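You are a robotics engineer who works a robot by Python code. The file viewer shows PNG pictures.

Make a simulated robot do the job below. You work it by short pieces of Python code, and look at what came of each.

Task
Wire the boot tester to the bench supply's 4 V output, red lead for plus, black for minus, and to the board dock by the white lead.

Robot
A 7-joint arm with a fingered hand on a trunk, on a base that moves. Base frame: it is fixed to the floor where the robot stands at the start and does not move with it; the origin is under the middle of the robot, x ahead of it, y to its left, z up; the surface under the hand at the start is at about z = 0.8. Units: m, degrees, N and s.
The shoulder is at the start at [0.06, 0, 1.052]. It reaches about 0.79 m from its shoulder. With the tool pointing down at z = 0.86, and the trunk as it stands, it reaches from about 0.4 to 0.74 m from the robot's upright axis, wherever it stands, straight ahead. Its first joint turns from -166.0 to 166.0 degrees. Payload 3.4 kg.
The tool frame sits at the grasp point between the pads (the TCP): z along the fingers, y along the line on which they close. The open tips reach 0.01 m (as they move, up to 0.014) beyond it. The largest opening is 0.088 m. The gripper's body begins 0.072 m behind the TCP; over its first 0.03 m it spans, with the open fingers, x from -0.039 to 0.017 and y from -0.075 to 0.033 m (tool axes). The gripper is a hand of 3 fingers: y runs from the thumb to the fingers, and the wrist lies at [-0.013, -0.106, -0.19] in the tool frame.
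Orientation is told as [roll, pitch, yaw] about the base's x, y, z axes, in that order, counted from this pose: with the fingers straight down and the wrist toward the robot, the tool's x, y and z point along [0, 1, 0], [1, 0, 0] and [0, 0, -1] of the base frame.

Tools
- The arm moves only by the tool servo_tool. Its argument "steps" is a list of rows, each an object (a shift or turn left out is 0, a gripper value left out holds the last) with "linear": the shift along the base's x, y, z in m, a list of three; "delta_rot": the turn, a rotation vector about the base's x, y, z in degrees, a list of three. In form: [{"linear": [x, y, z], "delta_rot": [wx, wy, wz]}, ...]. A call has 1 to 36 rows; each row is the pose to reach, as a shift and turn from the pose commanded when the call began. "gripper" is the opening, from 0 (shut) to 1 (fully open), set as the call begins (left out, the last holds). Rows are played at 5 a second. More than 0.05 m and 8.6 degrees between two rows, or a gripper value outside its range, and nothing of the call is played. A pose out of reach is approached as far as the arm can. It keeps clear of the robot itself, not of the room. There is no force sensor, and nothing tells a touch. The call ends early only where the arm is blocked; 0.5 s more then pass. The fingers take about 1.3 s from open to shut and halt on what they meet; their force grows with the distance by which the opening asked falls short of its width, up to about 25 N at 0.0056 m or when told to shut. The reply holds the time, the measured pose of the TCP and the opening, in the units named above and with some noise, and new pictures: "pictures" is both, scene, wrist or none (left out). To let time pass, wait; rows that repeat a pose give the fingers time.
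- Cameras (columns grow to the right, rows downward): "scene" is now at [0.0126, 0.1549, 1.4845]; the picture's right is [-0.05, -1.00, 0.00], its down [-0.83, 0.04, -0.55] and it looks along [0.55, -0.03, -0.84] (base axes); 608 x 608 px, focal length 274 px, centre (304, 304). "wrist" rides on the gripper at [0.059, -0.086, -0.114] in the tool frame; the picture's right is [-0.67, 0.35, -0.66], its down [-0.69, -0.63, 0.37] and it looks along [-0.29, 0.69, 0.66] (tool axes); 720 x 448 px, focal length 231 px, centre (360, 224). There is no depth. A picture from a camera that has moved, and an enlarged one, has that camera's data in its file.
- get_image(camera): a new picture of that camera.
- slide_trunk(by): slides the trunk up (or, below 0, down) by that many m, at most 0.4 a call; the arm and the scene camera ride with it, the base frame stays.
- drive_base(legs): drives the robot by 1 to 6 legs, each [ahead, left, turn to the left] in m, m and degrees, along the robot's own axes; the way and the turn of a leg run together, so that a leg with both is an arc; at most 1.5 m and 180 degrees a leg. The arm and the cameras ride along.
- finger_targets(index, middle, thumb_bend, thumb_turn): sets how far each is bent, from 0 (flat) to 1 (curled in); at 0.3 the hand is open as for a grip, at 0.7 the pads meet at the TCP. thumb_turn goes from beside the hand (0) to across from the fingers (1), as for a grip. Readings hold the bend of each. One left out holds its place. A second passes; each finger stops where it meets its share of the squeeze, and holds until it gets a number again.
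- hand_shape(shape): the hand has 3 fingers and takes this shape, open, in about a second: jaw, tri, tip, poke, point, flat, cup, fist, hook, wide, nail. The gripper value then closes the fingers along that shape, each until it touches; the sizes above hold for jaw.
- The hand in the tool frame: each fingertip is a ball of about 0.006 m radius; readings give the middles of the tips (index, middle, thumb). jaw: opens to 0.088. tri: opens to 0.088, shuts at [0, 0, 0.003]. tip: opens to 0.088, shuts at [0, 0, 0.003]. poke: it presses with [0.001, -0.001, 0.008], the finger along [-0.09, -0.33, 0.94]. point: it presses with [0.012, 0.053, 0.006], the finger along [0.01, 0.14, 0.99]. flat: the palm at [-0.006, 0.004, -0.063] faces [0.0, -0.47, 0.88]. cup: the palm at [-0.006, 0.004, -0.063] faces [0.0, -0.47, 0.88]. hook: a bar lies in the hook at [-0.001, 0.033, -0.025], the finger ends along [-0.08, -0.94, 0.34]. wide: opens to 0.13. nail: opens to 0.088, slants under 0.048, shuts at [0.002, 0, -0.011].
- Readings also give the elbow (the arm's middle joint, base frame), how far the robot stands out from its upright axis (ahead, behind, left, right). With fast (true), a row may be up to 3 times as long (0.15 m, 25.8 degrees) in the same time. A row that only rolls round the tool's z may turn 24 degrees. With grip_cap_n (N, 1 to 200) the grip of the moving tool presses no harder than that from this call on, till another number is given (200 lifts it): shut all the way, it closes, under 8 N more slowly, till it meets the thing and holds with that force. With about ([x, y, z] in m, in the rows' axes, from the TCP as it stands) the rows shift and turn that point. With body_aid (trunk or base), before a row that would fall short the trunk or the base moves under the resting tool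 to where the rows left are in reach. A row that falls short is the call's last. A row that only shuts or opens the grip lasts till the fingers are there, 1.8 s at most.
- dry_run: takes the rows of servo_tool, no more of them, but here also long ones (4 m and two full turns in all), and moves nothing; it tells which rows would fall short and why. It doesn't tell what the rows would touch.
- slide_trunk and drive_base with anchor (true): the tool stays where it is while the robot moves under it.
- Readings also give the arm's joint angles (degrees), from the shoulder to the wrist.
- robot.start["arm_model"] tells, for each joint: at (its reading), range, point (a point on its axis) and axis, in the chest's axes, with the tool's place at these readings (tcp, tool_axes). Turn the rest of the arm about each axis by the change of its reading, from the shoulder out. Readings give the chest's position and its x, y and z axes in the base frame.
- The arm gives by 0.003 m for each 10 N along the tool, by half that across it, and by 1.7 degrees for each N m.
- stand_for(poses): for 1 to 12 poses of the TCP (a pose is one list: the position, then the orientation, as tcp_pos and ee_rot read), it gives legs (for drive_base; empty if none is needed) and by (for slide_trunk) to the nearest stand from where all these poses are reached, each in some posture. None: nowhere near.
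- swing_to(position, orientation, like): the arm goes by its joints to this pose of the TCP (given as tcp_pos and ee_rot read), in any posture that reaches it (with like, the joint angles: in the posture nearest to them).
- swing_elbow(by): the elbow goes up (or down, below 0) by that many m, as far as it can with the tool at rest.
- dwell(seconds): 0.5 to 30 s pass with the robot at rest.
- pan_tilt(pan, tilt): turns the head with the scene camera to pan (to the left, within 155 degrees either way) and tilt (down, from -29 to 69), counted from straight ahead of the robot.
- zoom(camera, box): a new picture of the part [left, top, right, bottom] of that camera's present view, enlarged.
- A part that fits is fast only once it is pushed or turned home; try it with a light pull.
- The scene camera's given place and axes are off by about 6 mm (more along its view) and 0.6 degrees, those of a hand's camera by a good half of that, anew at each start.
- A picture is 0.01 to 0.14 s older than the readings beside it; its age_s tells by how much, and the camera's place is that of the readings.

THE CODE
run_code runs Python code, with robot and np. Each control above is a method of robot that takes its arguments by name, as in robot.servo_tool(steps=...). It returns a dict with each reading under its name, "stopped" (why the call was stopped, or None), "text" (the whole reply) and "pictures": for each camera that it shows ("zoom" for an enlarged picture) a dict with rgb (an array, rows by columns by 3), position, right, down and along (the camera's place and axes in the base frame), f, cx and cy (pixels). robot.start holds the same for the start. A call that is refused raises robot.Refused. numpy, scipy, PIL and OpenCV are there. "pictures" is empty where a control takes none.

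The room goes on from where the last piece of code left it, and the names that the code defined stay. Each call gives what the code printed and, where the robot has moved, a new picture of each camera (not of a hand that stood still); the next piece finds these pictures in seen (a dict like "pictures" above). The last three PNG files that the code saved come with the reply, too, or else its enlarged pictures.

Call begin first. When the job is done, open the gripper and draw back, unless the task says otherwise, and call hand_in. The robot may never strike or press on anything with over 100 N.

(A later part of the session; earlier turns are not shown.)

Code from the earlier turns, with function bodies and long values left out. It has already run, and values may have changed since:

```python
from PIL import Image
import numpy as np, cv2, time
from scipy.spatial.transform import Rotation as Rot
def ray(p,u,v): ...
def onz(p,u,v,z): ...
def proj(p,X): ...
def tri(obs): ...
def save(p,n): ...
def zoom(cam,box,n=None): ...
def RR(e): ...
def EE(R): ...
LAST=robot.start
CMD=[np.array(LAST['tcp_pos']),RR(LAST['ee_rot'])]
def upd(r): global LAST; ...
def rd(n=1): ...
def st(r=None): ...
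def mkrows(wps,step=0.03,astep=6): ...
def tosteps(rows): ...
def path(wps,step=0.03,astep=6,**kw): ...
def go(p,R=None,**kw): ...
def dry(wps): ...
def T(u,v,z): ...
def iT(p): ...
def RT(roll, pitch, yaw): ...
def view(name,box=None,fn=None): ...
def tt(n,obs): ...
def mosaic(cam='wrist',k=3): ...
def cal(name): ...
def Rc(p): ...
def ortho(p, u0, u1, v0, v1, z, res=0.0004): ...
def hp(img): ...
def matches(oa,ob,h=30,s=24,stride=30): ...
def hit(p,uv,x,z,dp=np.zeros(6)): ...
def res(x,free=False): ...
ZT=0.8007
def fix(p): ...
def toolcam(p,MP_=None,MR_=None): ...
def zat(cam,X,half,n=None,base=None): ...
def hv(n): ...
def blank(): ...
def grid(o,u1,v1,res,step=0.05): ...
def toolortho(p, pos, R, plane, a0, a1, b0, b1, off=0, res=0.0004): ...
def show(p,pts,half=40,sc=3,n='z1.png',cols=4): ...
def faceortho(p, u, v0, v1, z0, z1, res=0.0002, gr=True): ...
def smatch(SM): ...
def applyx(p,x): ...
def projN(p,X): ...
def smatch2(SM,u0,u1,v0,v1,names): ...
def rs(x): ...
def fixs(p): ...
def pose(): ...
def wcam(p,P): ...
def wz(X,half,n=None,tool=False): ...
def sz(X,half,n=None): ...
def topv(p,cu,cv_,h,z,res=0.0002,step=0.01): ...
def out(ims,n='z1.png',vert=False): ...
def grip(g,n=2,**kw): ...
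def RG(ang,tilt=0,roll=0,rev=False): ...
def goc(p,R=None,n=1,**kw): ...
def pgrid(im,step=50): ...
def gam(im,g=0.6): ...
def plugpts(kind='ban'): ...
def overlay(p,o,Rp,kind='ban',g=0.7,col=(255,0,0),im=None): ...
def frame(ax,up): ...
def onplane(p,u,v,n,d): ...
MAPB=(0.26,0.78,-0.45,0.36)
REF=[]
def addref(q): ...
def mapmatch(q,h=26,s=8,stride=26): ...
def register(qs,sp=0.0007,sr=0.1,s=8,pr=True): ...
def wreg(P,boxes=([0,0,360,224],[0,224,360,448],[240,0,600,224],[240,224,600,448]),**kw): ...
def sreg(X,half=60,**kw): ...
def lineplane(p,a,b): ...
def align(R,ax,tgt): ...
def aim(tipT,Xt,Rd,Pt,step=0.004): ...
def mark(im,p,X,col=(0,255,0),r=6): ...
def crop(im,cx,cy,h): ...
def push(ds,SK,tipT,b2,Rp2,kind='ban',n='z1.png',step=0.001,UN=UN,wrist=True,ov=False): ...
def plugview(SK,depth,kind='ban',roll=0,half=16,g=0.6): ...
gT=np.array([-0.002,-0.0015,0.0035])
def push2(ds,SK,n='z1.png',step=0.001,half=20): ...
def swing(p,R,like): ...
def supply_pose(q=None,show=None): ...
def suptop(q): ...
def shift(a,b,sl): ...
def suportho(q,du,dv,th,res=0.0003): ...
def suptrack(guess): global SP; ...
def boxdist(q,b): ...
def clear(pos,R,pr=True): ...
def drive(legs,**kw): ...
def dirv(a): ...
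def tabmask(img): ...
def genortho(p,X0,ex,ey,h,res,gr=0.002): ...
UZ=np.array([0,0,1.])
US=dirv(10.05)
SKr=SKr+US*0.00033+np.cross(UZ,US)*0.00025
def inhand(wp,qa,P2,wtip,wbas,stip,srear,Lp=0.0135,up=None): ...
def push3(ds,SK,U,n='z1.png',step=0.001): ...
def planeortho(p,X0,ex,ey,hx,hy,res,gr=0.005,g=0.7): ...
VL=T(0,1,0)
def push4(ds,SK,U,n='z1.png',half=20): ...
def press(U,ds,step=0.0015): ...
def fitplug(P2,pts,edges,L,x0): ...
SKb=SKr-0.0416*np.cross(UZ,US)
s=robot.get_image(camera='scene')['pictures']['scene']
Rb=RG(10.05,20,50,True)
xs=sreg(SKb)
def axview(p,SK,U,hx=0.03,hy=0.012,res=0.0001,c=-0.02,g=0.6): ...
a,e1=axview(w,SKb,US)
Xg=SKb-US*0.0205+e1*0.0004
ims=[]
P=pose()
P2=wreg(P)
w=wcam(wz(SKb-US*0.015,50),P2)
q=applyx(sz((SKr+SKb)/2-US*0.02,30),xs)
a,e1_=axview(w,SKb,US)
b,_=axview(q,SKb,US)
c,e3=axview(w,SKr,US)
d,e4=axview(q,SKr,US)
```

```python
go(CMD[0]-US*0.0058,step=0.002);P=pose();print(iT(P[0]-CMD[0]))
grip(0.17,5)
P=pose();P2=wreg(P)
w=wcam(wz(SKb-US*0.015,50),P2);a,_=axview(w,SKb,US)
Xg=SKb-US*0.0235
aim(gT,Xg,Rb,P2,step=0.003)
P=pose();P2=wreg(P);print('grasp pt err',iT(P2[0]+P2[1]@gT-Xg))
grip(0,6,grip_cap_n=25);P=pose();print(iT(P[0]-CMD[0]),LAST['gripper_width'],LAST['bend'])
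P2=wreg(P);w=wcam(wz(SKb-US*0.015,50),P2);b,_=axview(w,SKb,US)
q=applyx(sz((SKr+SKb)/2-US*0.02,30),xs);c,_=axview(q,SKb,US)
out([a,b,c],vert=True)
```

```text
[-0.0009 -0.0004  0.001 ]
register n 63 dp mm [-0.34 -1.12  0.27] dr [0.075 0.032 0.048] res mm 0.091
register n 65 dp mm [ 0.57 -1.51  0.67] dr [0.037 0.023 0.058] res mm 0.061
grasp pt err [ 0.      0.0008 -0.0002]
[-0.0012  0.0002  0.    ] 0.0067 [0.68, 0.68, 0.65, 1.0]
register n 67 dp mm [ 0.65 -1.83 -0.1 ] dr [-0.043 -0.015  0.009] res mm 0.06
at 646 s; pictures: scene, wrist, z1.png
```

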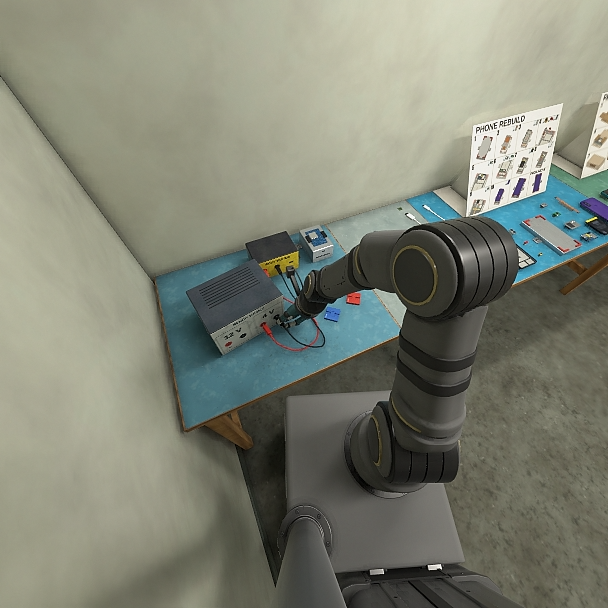

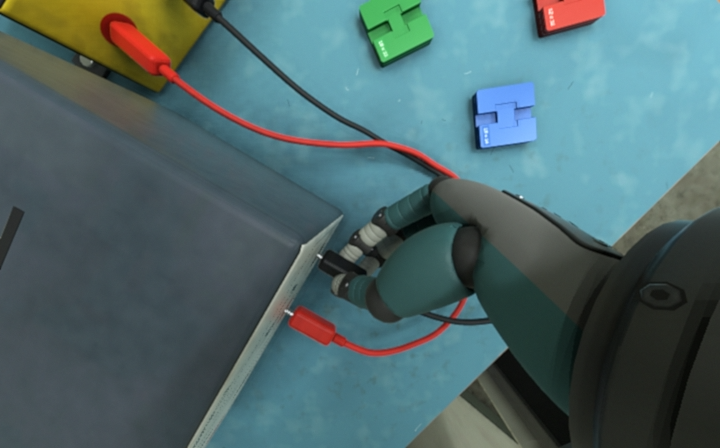

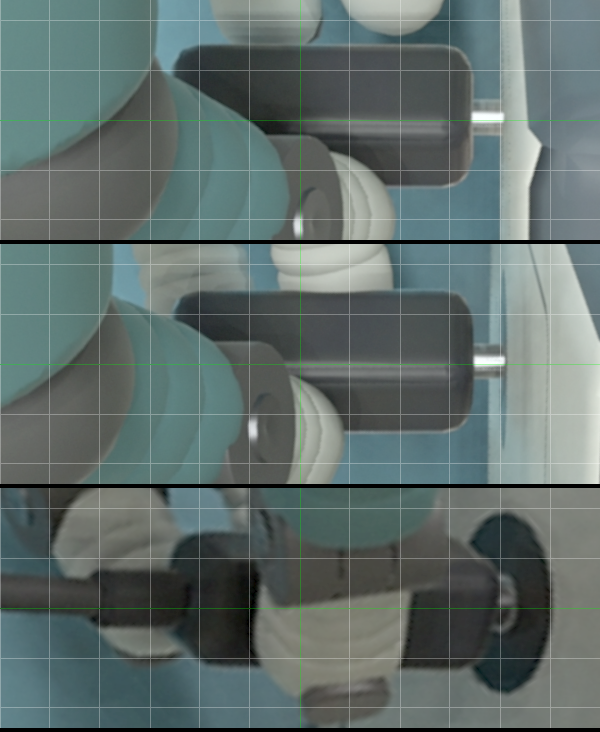

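```python
ims=[]
for d in [0.003,0.002,0.0015,0.0015]:
    P=press(US,[d]);P2=wreg(P);w=wcam(wz(SKb-US*0.015,50),P2);ims.append(axview(w,SKb,US)[0])
out(ims,vert=True)
```

```text
adv 0.003 err along -0.0041 [-0.004  -0.001  -0.0006] 0.0066 [0.69, 0.68, 0.65, 1.0]
register n 62 dp mm [ 0.82 -1.31  0.65] dr [ 0.088 -0.106  0.082] res mm 0.069
adv 0.002 err along -0.004 [-0.0038 -0.0017 -0.0011] 0.0066 [0.69, 0.68, 0.65, 1.0]
register n 63 dp mm [ 0.2  -0.88  0.06] dr [ 0.019 -0.053 -0.014] res mm 0.063
adv 0.0015 err along -0.0034 [-0.0033 -0.0009 -0.0013] 0.0066 [0.69, 0.68, 0.65, 1.0]
register n 64 dp mm [-0.21 -1.58  0.51] dr [0.033 0.014 0.003] res mm 0.052
adv 0.0015 err along -0.0041 [-0.0039 -0.002  -0.    ] 0.0062 [0.68, 0.67, 0.65, 1.0]
register n 64 dp mm [-0.07 -0.37  0.01] dr [ 0.029  0.026 -0.005] res mm 0.067
at 651 s; pictures: scene, wrist, z1.png
```

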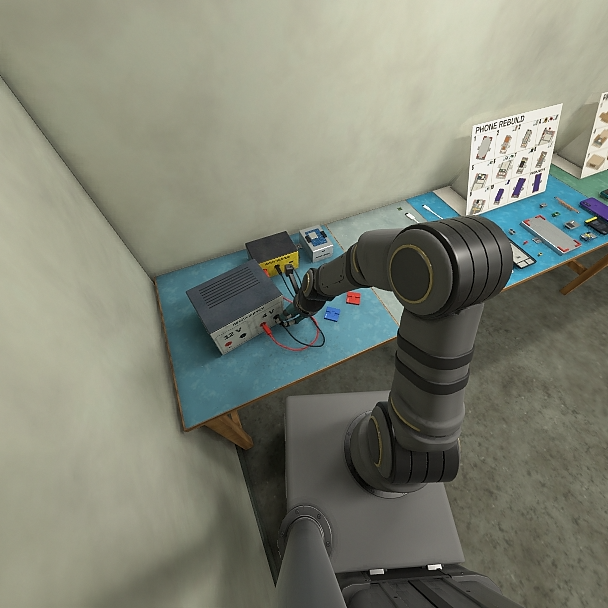

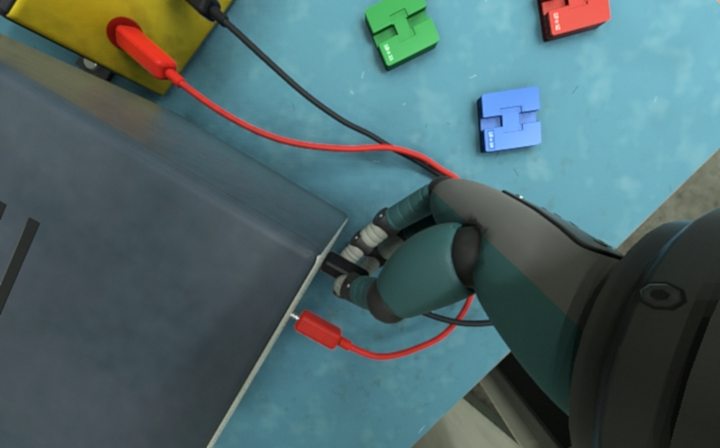

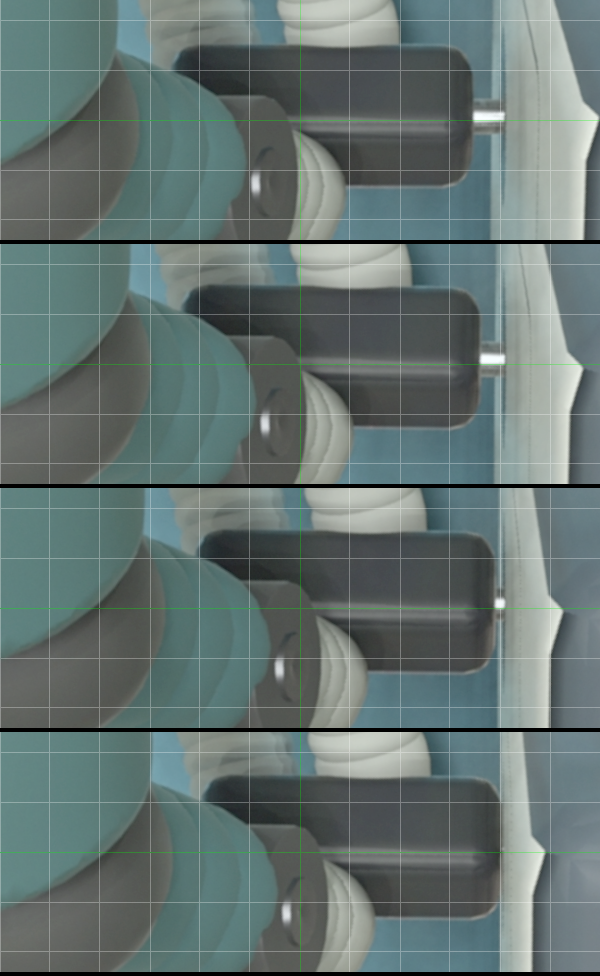

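```python
ims=[]
for d in [0.0015,-0.0052,-0.0018]:
    P=press(US,[d]);P2=wreg(P);w=wcam(wz(SKb-US*0.015,50),P2);ims.append(axview(w,SKb,US)[0])
press(US,[0.0012])
grip(0.17,5)
P=pose();P2=wreg(P);w=wcam(wz(SKb-US*0.015,50),P2);ims.append(axview(w,SKb,US)[0])
out(ims,vert=True)
```

```text
adv 0.0015 err along -0.0054 [-0.0051 -0.0022 -0.0001] 0.0061 [0.68, 0.67, 0.65, 1.0]
register n 65 dp mm [-0.08 -0.25  0.  ] dr [0.065 0.035 0.017] res mm 0.068
adv -0.0052 err along -0.0005 [-0.0005 -0.0001 -0.001 ] 0.0061 [0.68, 0.67, 0.65, 1.0]
register n 64 dp mm [-0.45 -1.86  0.69] dr [-0.008 -0.022  0.003] res mm 0.061
adv -0.0018 err along 0.001 [0.0009 0.0002 0.0002] 0.0061 [0.68, 0.67, 0.65, 1.0]
register n 65 dp mm [-0.67 -1.6  -0.27] dr [0.055 0.013 0.007] res mm 0.055
adv 0.0012 err along -0.0 [-0.0001  0.0001 -0.0001] 0.0061 [0.68, 0.67, 0.65, 1.0]
register n 62 dp mm [-0.54 -1.51  0.4 ] dr [ 0.021 -0.019  0.039] res mm 0.066
at 657 s; pictures: scene, wrist, z1.png
```

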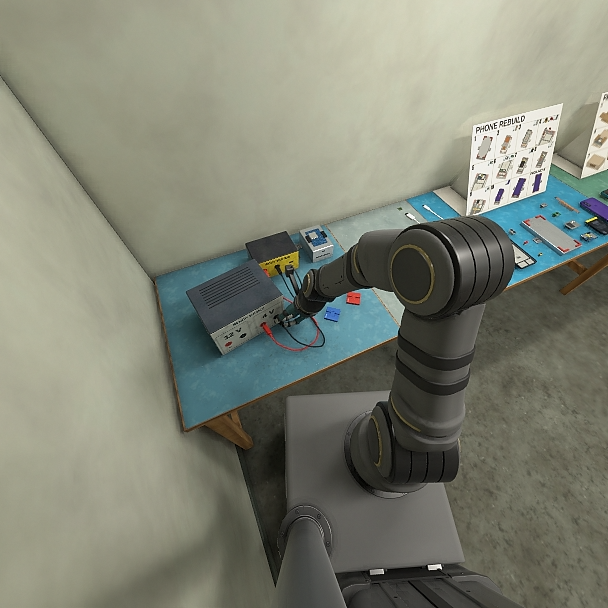

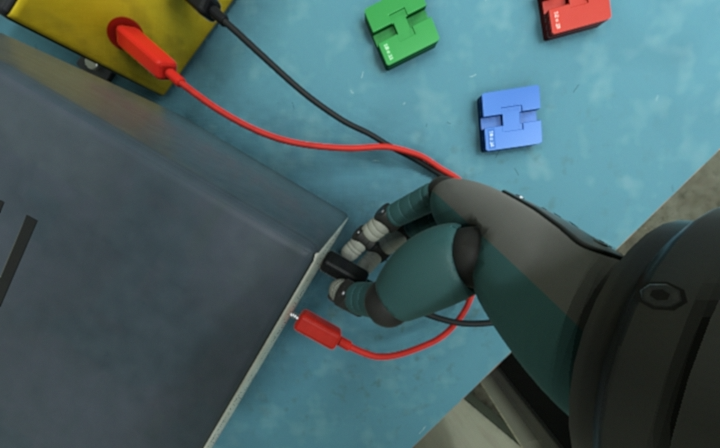

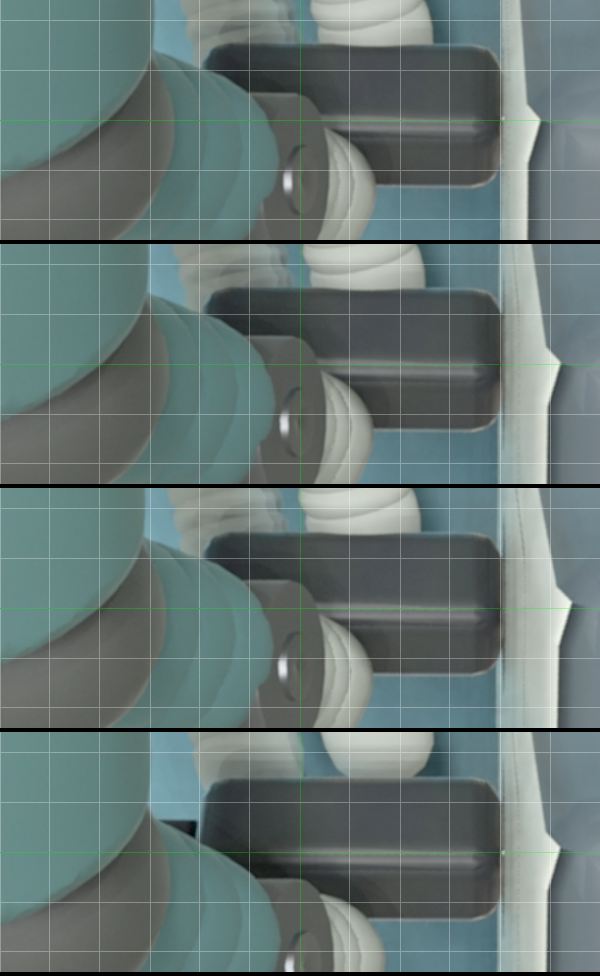

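```python
go(CMD[0]-CMD[1][:,2]*0.04-US*0.005,step=0.012)
Rr=RG(10.05,20,6,True);Xg=SKr-US*0.0235;pr=Xg-Rr@gT
print(clear(pr,Rr,False))
wps=[(pr-Rr[:,2]*0.06-VL*0.01,Rr),(pr-Rr[:,2]*0.03,Rr)]
print(dry(wps))
path(wps,step=0.02);st()
P=pose();P2=wreg(P)
w=wcam(wz(SKr-US*0.015,60),P2);q=applyx(sz((SKr+SKb)/2-US*0.02,36),xs)
out([gam(w['rgb'],0.7),gam(q['rgb'],0.7)])
out([axview(w,SKr,US)[0],axview(w,SKb,US)[0]],'z2.png')
```

```text
{'supply': (0.019, 'idx'), 'reach': 0.325}
every row is in reach
fingertips at the last pose, as now bent (base frame): [[0.366, 0.215, 0.872], [0.354, 0.208, 0.867], [0.348, 0.235, 0.874]]
t 661.3 tcp [0.3543, 0.2225, 0.8729] rot [20.0, 6.0, -58.7] w 0.0156 q [-40.0, 17.2, 15.2, 128.1, -58.0, 49.6, 165.6] elb [0.1359, 0.0768, 1.2913]
register n 35 dp mm [-0.31 -1.33  0.86] dr [-0.056  0.07  -0.071] res mm 0.076
at 662 s; pictures: scene, wrist, z1.png, z2.png
```

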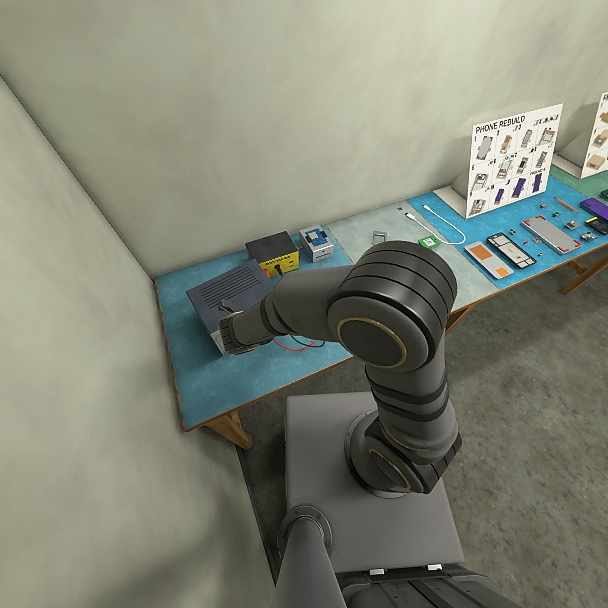

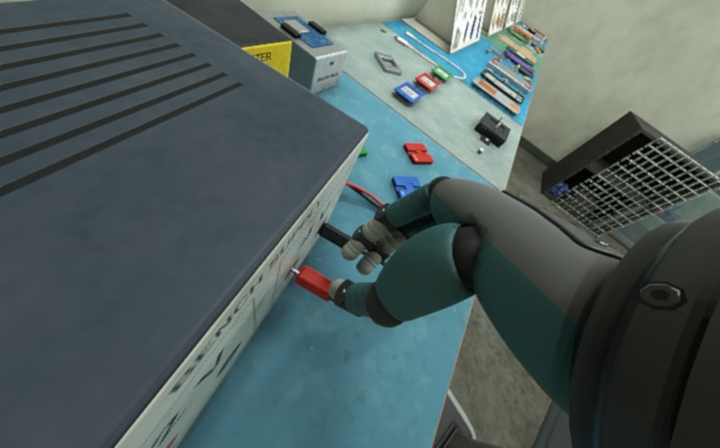

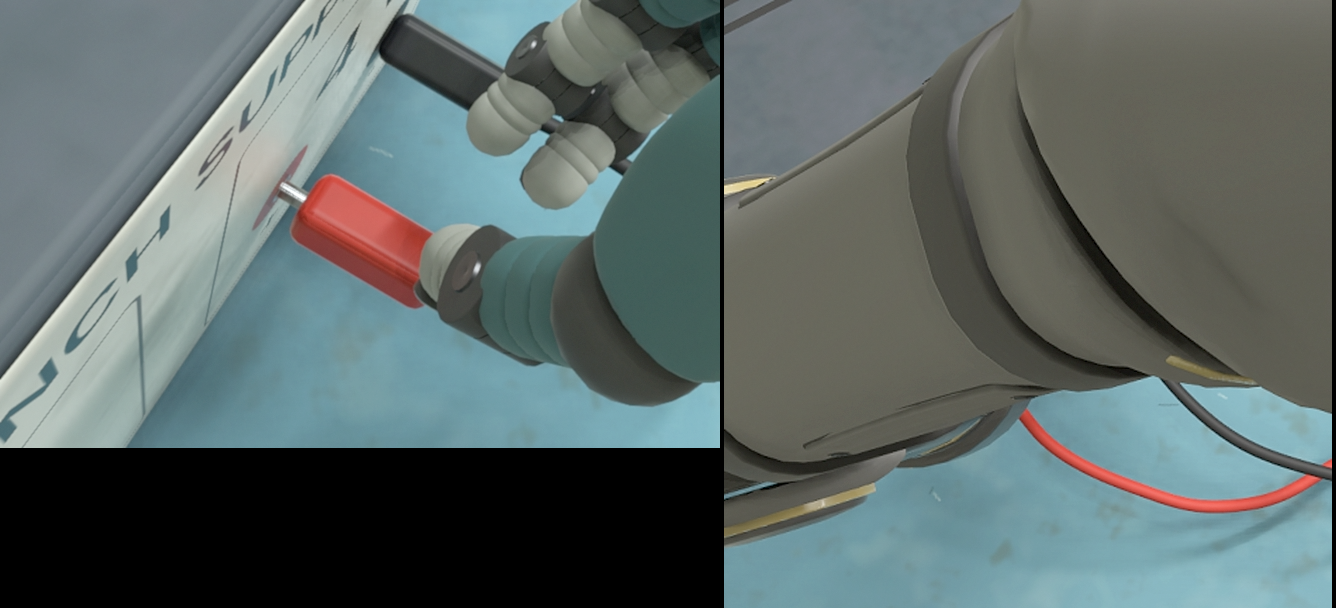

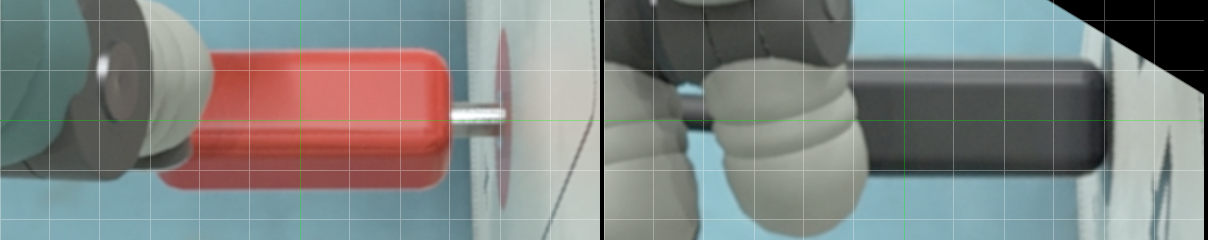

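```python
am=robot.start['arm_model'];print([j['range'] for j in am['joints']] if 'joints' in am else am)
Xg=SKr-US*0.0225
aim(gT,Xg-Rr[:,2]*0.012,Rr,P2,step=0.01)
P=pose();P2=wreg(P)
aim(gT,Xg,Rr,P2,step=0.005)
P=pose();P2=wreg(P);print('grasp pt err',iT(P2[0]+P2[1]@gT-Xg));st()
w=wcam(wz(SKr-US*0.015,60),P2)
out([gam(w['rgb'],0.7),axview(w,SKr,US)[0]])
```

```text
{'at': [2.42, -16.02, -2.16, 107.92, 2.86, 51.23, -5.74], 'range': [[-164.0, 164.0], [-84.0, 118.0], [-147.0, 147.0], [2.0, 147.0], [-164.0, 164.0], [-115.0, 115.0], [-172.0, 172.0]], 'point': [[0.0605, -0.0005, -0.1532], [0.0606, -0.0005, 0.0003], [0.0391, 0.0003, 0.0754], [0.0218, -0.0003, 0.2601], [0.122, -0.0085, 0.2909], [0.3324, -0.025, 0.2837], [0.3745, -0.025, 0.2278]], 'axis': [[-0.0006, 0.0005, -1.0], [0.0422, 0.9991, 0.0005], [-0.2752, 0.0111, 0.9613], [0.0784, 0.9969, 0.0109], [0.9964, -0.078, -0.034], [0.0799, 0.995, 0.0607], [0.6013, 0.0004, -0.7991]], 'slides': [False, False, False, False, False, False, False], 'tcp': [0.4382, -0.0122, 0.0939], 'tool_axes': [[0.0, 1.0, 0.0005], [1.0, 0.0, -0.0007], [-0.0007, 0.0005, -1.0]]}
register n 20 dp mm [-0.37 -1.64  0.33] dr [0.03  0.043 0.036] res mm 0.084
register n 15 dp mm [-0.29 -2.15  0.05] dr [0.019 0.062 0.033] res mm 0.054
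grasp pt err [-0.0001 -0.0011  0.    ]
t 664.9 tcp [0.3624, 0.2322, 0.8466] rot [20.3, 6.0, -58.5] w 0.0156 q [-41.5, 24.2, 13.6, 125.2, -62.7, 48.0, 171.0] elb [0.1565, 0.0974, 1.2755]
at 665 s; pictures: scene, wrist, z1.png
```

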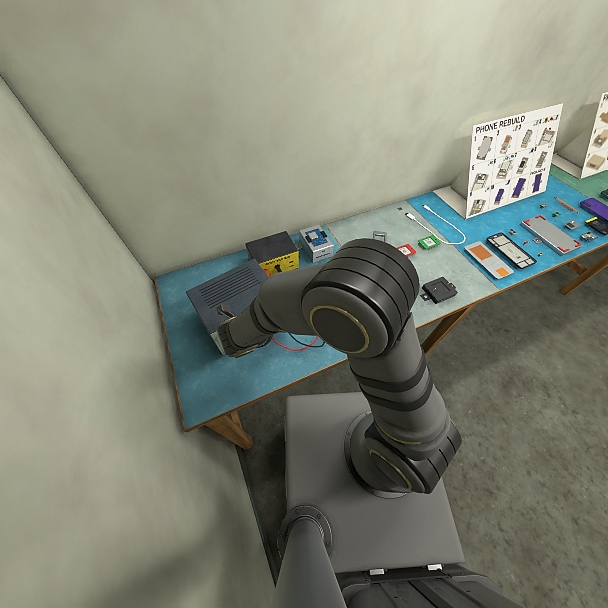

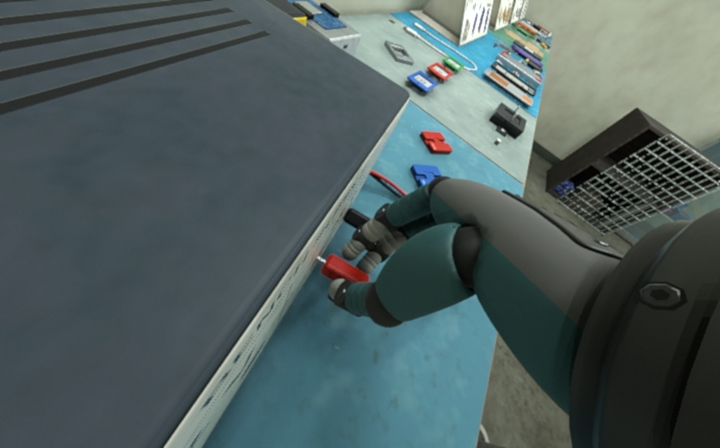

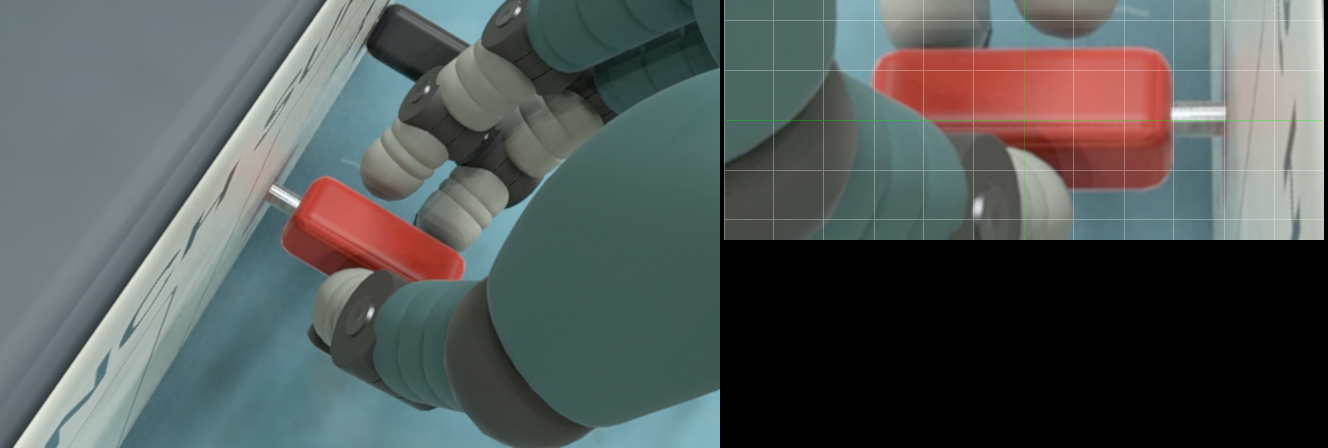

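```python
print(dry([(CMD[0]+US*0.012,None)]))
Xg=SKr-US*0.0245
aim(gT,Xg,Rr,P2,step=0.003)
P=pose();P2=wreg(P);print('grasp pt err',iT(P2[0]+P2[1]@gT-Xg));st()
grip(0,6,grip_cap_n=25);P=pose();print(iT(P[0]-CMD[0]),LAST['gripper_width'],LAST['bend'])
ims=[]
for d in [0.0,0.003,0.002,0.0015]:
    P=press(US,[d]) if d else pose();P2=wreg(P);w=wcam(wz(SKr-US*0.015,50),P2);ims.append(axview(w,SKr,US)[0])
out(ims,vert=True);st()
```

```text
every row is in reach
fingertips at the last pose, as now bent (base frame): [[0.384, 0.231, 0.843], [0.371, 0.224, 0.838], [0.365, 0.252, 0.845]]
register n 17 dp mm [ 0.65 -2.28  0.38] dr [ 0.008  0.061 -0.007] res mm 0.073
grasp pt err [ 0.001   0.0008 -0.0005]
t 665.9 tcp [0.36, 0.2334, 0.8454] rot [19.8, 6.2, -58.7] w 0.0156 q [-41.4, 24.2, 13.8, 125.0, -62.1, 48.1, 170.4] elb [0.1565, 0.0974, 1.2755]
[ 0.0001 -0.0003 -0.0006] 0.0065 [0.68, 0.67, 0.66, 1.0]
register n 19 dp mm [ 0.71 -2.36  0.45] dr [-0.016  0.075  0.014] res mm 0.052
adv 0.003 err along -0.002 [-0.0017 -0.0019  0.0005] 0.0065 [0.68, 0.67, 0.66, 1.0]
register n 20 dp mm [-0.21 -1.04  0.55] dr [ 0.023  0.058 -0.001] res mm 0.059
adv 0.002 err along -0.0033 [-0.003  -0.0018  0.0007] 0.0065 [0.68, 0.67, 0.66, 1.0]
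register n 18 dp mm [-0.14 -1.5   0.35] dr [ 0.013  0.059 -0.013] res mm 0.069
adv 0.0015 err along -0.0045 [-0.0042 -0.0022  0.0003] 0.0066 [0.68, 0.67, 0.66, 1.0]
register n 8 dp mm [ 0.64 -1.48  1.04] dr [ 0.054  0.021 -0.037] res mm 0.049
t 672.1 tcp [0.3611, 0.233, 0.8458] rot [19.5, 6.2, -58.9] w 0.0066 q [-41.2, 24.7, 13.9, 123.9, -61.3, 48.7, 169.3] elb [0.1588, 0.0996, 1.2774]
at 672 s; pictures: scene, wrist, z1.png
```

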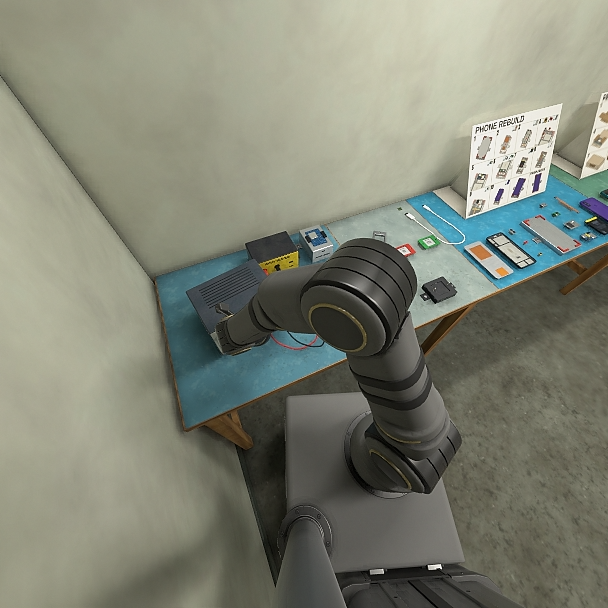

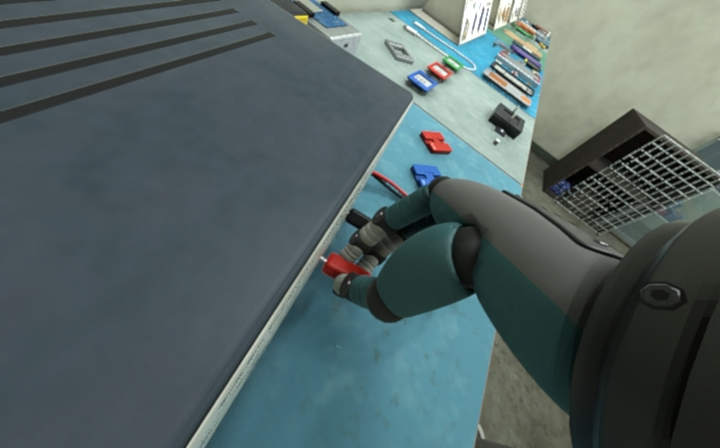

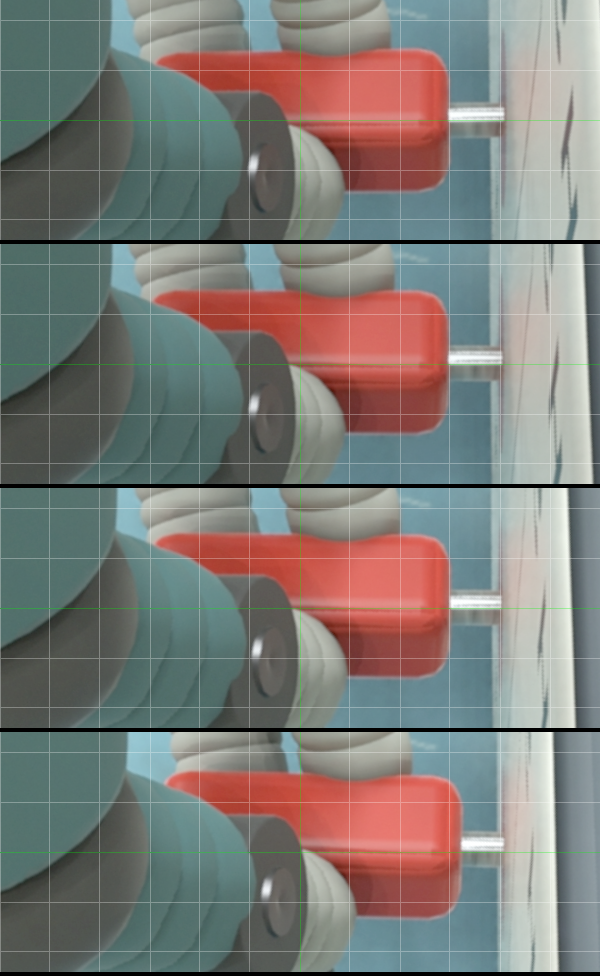

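```python
ims=[]
def regsafe(P,fb):
    try:
        return wreg(P)
    except Exception as e:
        print('reg fail',e);return (P[0]+fb,P[1])
for d in [0.0015,0.0015,0.0015]:
    P=press(US,[d]);P2=regsafe(P,np.array([0,-0.0015,0.0005]));w=wcam(wz(SKr-US*0.015,50),P2);ims.append(axview(w,SKr,US)[0])
out(ims,vert=True);st()
```

```text
adv 0.0015 err along -0.0028 [-0.0023 -0.0031  0.0001] 0.0064 [0.68, 0.67, 0.66, 1.0]
register n 15 dp mm [-0.2  -0.61  0.56] dr [ 0.088  0.033 -0.037] res mm 0.078
adv 0.0015 err along -0.0032 [-0.0028 -0.0025  0.0014] 0.0064 [0.68, 0.67, 0.66, 1.0]
register n 14 dp mm [-0.21 -1.39 -0.61] dr [-0.025  0.023 -0.026] res mm 0.058
adv 0.0015 err along -0.0045 [-0.0041 -0.0028  0.0013] 0.0064 [0.68, 0.67, 0.66, 1.0]
register n 12 dp mm [-0.38 -1.41 -0.6 ] dr [ 0.027  0.006 -0.015] res mm 0.057
t 675.3 tcp [0.3657, 0.2352, 0.8471] rot [19.6, 6.1, -58.9] w 0.0064 q [-41.1, 25.4, 13.7, 123.1, -61.4, 48.7, 168.8] elb [0.1606, 0.1002, 1.2751]
at 675 s; pictures: scene, wrist, z1.png
```

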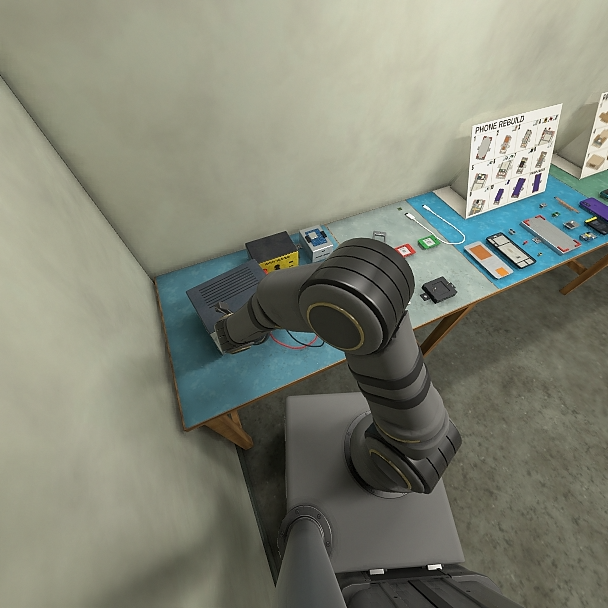

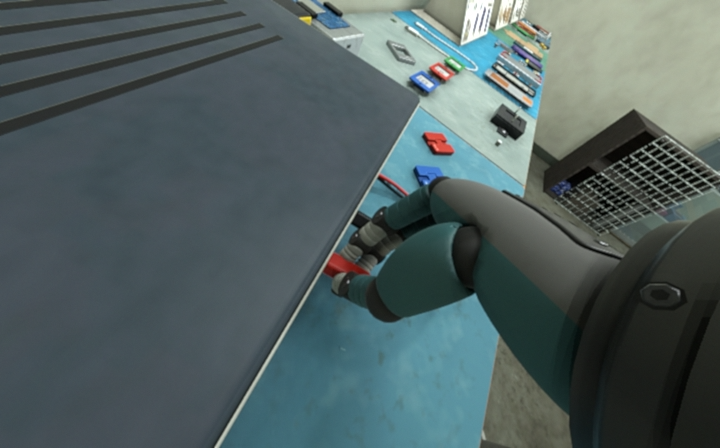

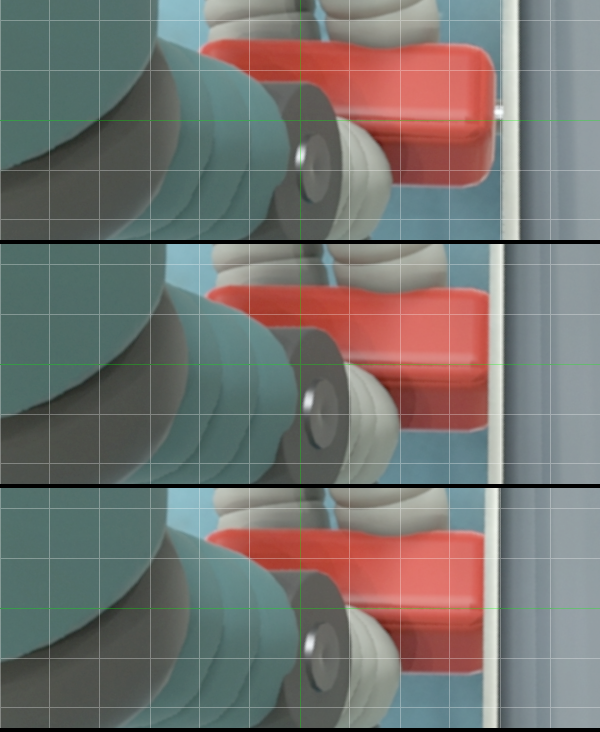

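```python
lf=np.cross(UZ,US)
go(CMD[0]+lf*0.001,step=0.001)
press(US,[0.001,-0.0053,-0.0018,0.0014])
grip(0.17,5)
go(CMD[0]-CMD[1][:,2]*0.03-US*0.008,step=0.01)
P=pose();P2=regsafe(P,np.array([0,-0.0015,0.0005]));w=wcam(wz(SKr-US*0.015,60),P2)
out([gam(w['rgb'],0.7),np.vstack([axview(w,SKr,US)[0],axview(w,SKb,US)[0]])]);st()
```

```text
adv 0.001 err along -0.0056 [-0.0051 -0.0032  0.0005] 0.0064 [0.68, 0.67, 0.66, 1.0]
adv -0.0053 err along -0.0022 [-0.0018 -0.0021 -0.0008] 0.0064 [0.68, 0.68, 0.66, 1.0]
adv -0.0018 err along -0.001 [-0.0008 -0.0015 -0.001 ] 0.0064 [0.68, 0.68, 0.66, 1.0]
adv 0.0014 err along -0.0017 [-0.0015 -0.0009 -0.0002] 0.0062 [0.67, 0.68, 0.66, 1.0]
register n 32 dp mm [ 0.28 -1.16  0.24] dr [ 0.04   0.096 -0.115] res mm 0.096
t 684.9 tcp [0.3509, 0.225, 0.874] rot [19.8, 6.3, -58.8] w 0.0143 q [-40.6, 17.1, 15.2, 128.1, -57.4, 49.7, 165.7] elb [0.136, 0.0746, 1.2922]
at 685 s; pictures: scene, wrist, z1.png
```

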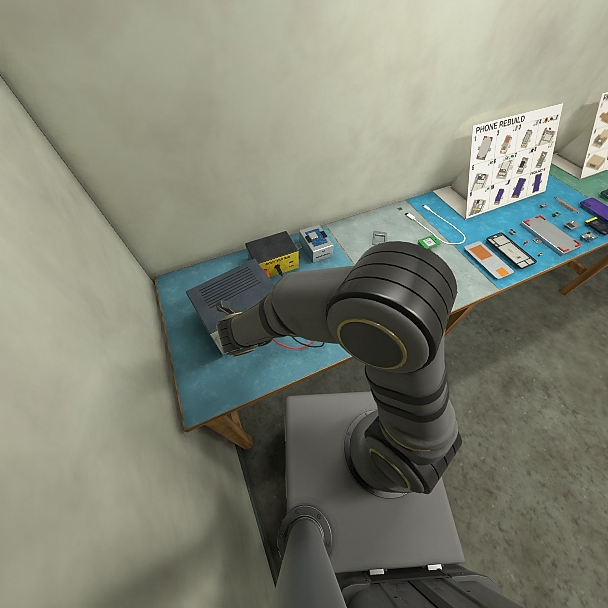

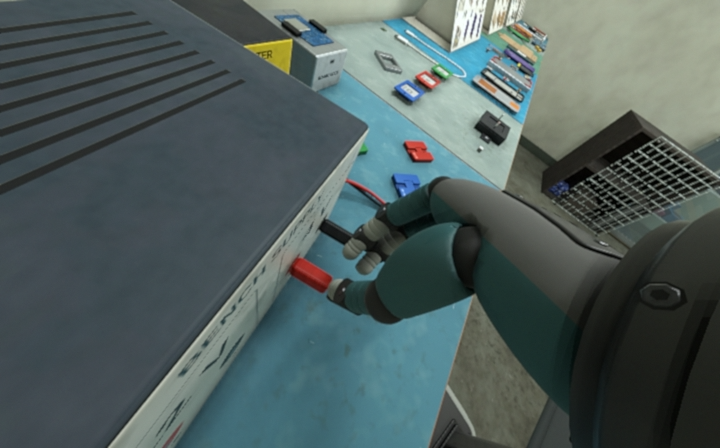

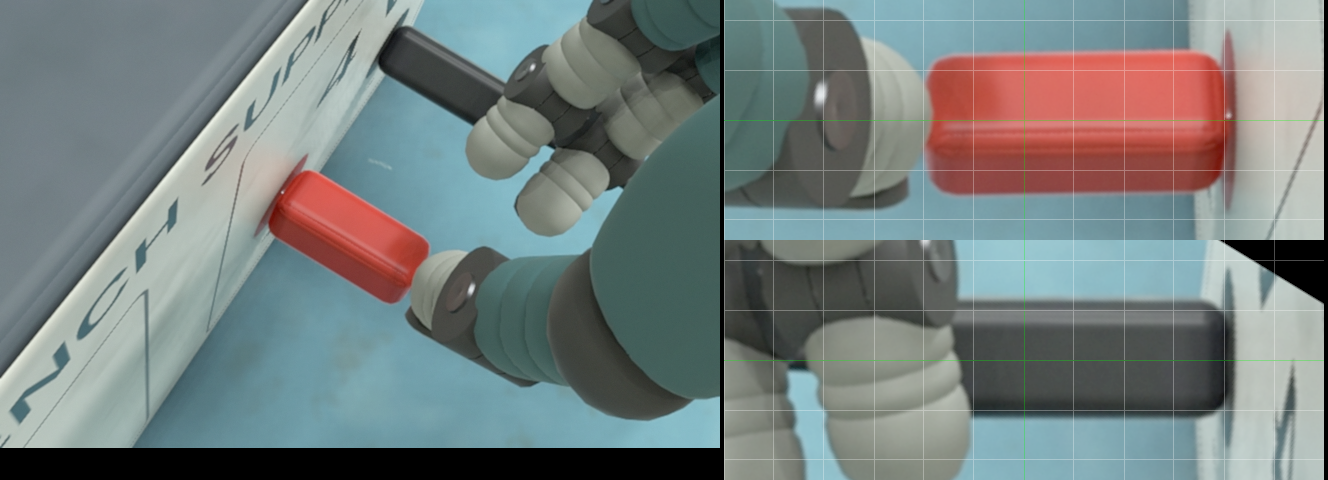

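```python
path([(CMD[0]+UZ*0.05-US*0.015,None),(T(0.42,0.0,0.97),RG(10,15,35,True)),(T(0.48,-0.02,1.0),RT(0,15,-20)),(T(0.50,0.05,1.03),RT(0,10,0))],step=0.03);st()
xs=sreg(SKr)
q1=applyx(sz((SKr+SKb)/2-US*0.02,30),xs)
q2=applyx(sz(T(0.60,-0.62,ZT),50),xs)
out([gam(q1['rgb'],0.7),q2['rgb']])
```

```text
t 690.1 tcp [0.4493, 0.2277, 1.0311] rot [-0.1, 10.2, 21.3] w 0.0143 q [-23.7, 8.9, 7.2, 100.2, -7.6, 44.7, 13.3] elb [0.1262, 0.0331, 1.3068]
register n 67 dp mm [ 0.02  0.31 -0.01] dr [ 0.007  0.017 -0.018] res mm 0.052
 scene shift mm [-0.04  0.05  0.  ]
at 690 s; pictures: scene, wrist, z1.png
```

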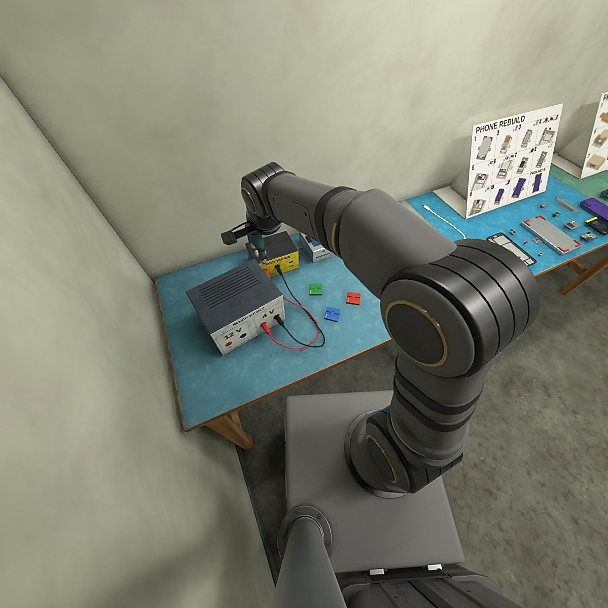

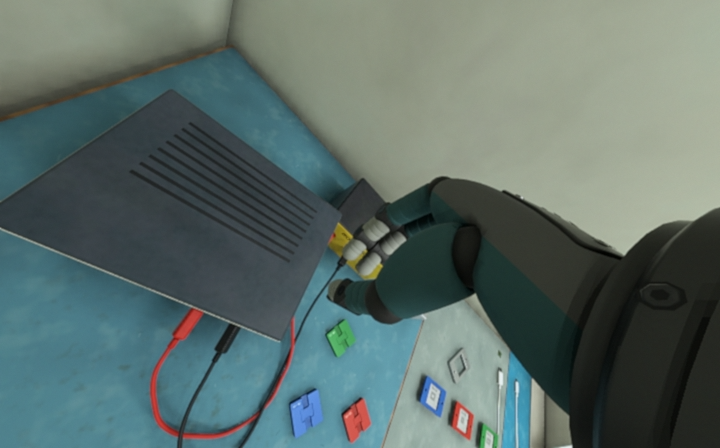

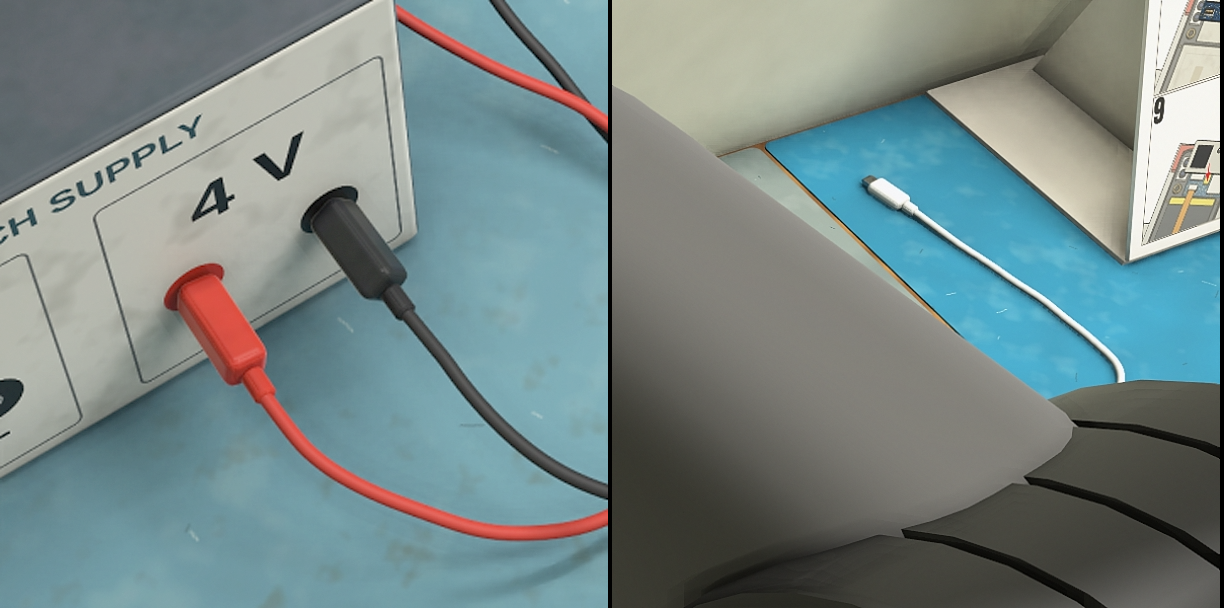

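```python
print(LAST['head pan, tilt'])
r=robot.pan_tilt(pan=-75,tilt=55);s1=r['pictures']['scene']
r=robot.pan_tilt(pan=-150,tilt=60);s2=r['pictures']['scene']
out([s1['rgb'],s2['rgb']])
r=robot.pan_tilt(pan=-3.0,tilt=56.7)
```

```text
[-3.0, 56.7]
at 696 s; pictures: scene, wrist, z1.png
```

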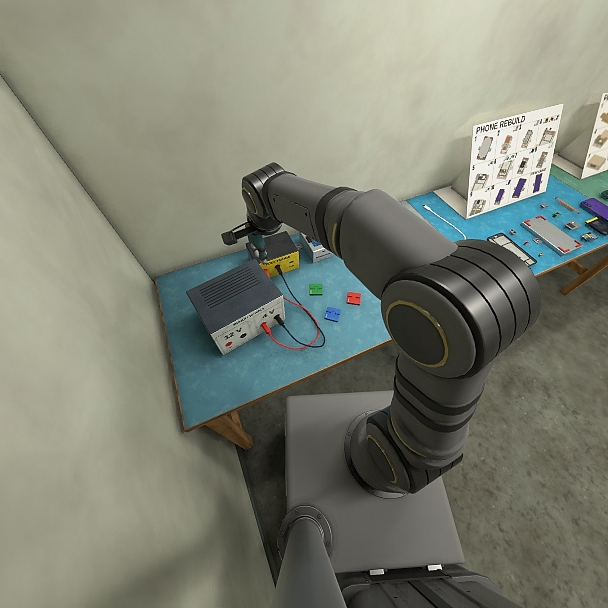

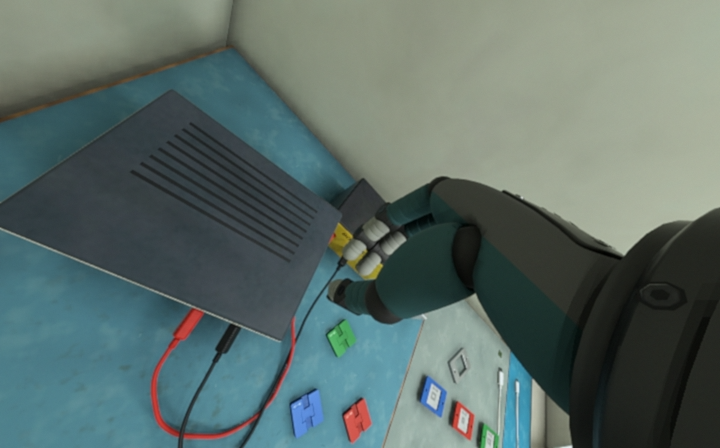

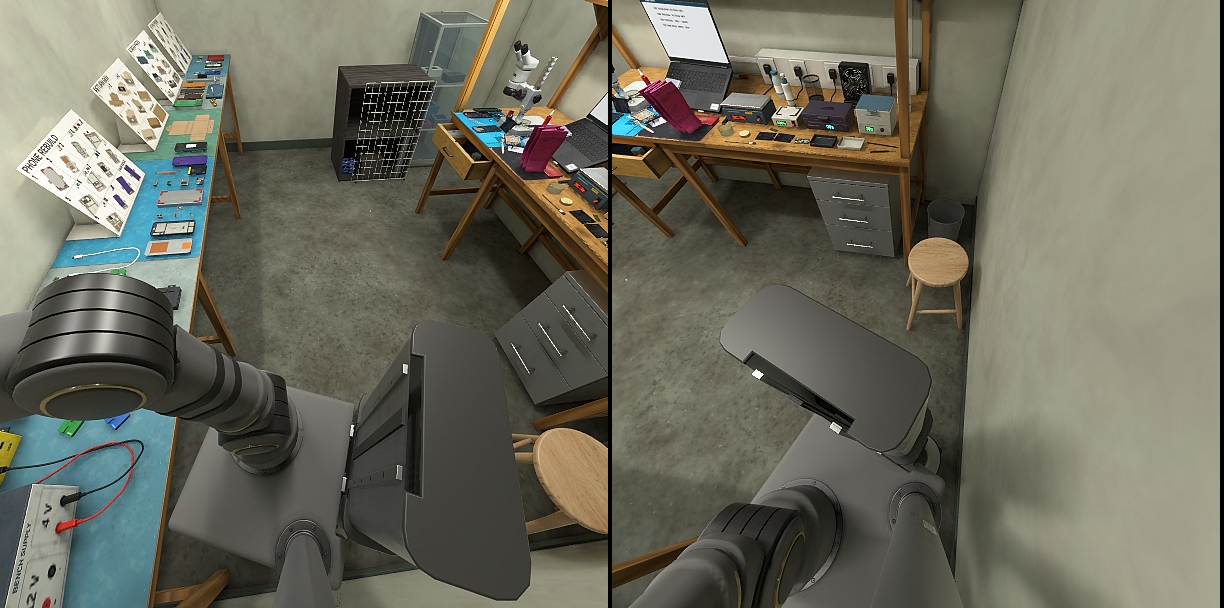

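```python
for p in [(232,355),(238,217),(226,578),(240,152)]:
    print(iT(onz(fixs(s1),*p,0)))
print(iT(onz(fixs(s2),909-612,329,0)),iT(onz(fixs(s2),745-612,244,0)))
s0=fixs(s)
print('leg foot from first picture',iT(onz(s0,428,350,0)))
im=topv(s0,0.55,-0.55,0.25,ZT,0.0005,0.05)
Image.fromarray(im).save('z1.png')
print(MAPB,len(REF))
```

```text
[ 0.3337 -0.6285  0.    ]
[ 0.3286 -1.9052  0.    ]
[0.3233 0.3174 0.    ]
[ 0.3329 -3.0169  0.    ]
[-0.7412  0.0191  0.    ] [-1.2235 -1.2423  0.    ]
leg foot from first picture [ 0.3646 -0.7988  0.    ]
(0.26, 0.78, -0.45, 0.36) 11
at 696 s; pictures: z1.png
```

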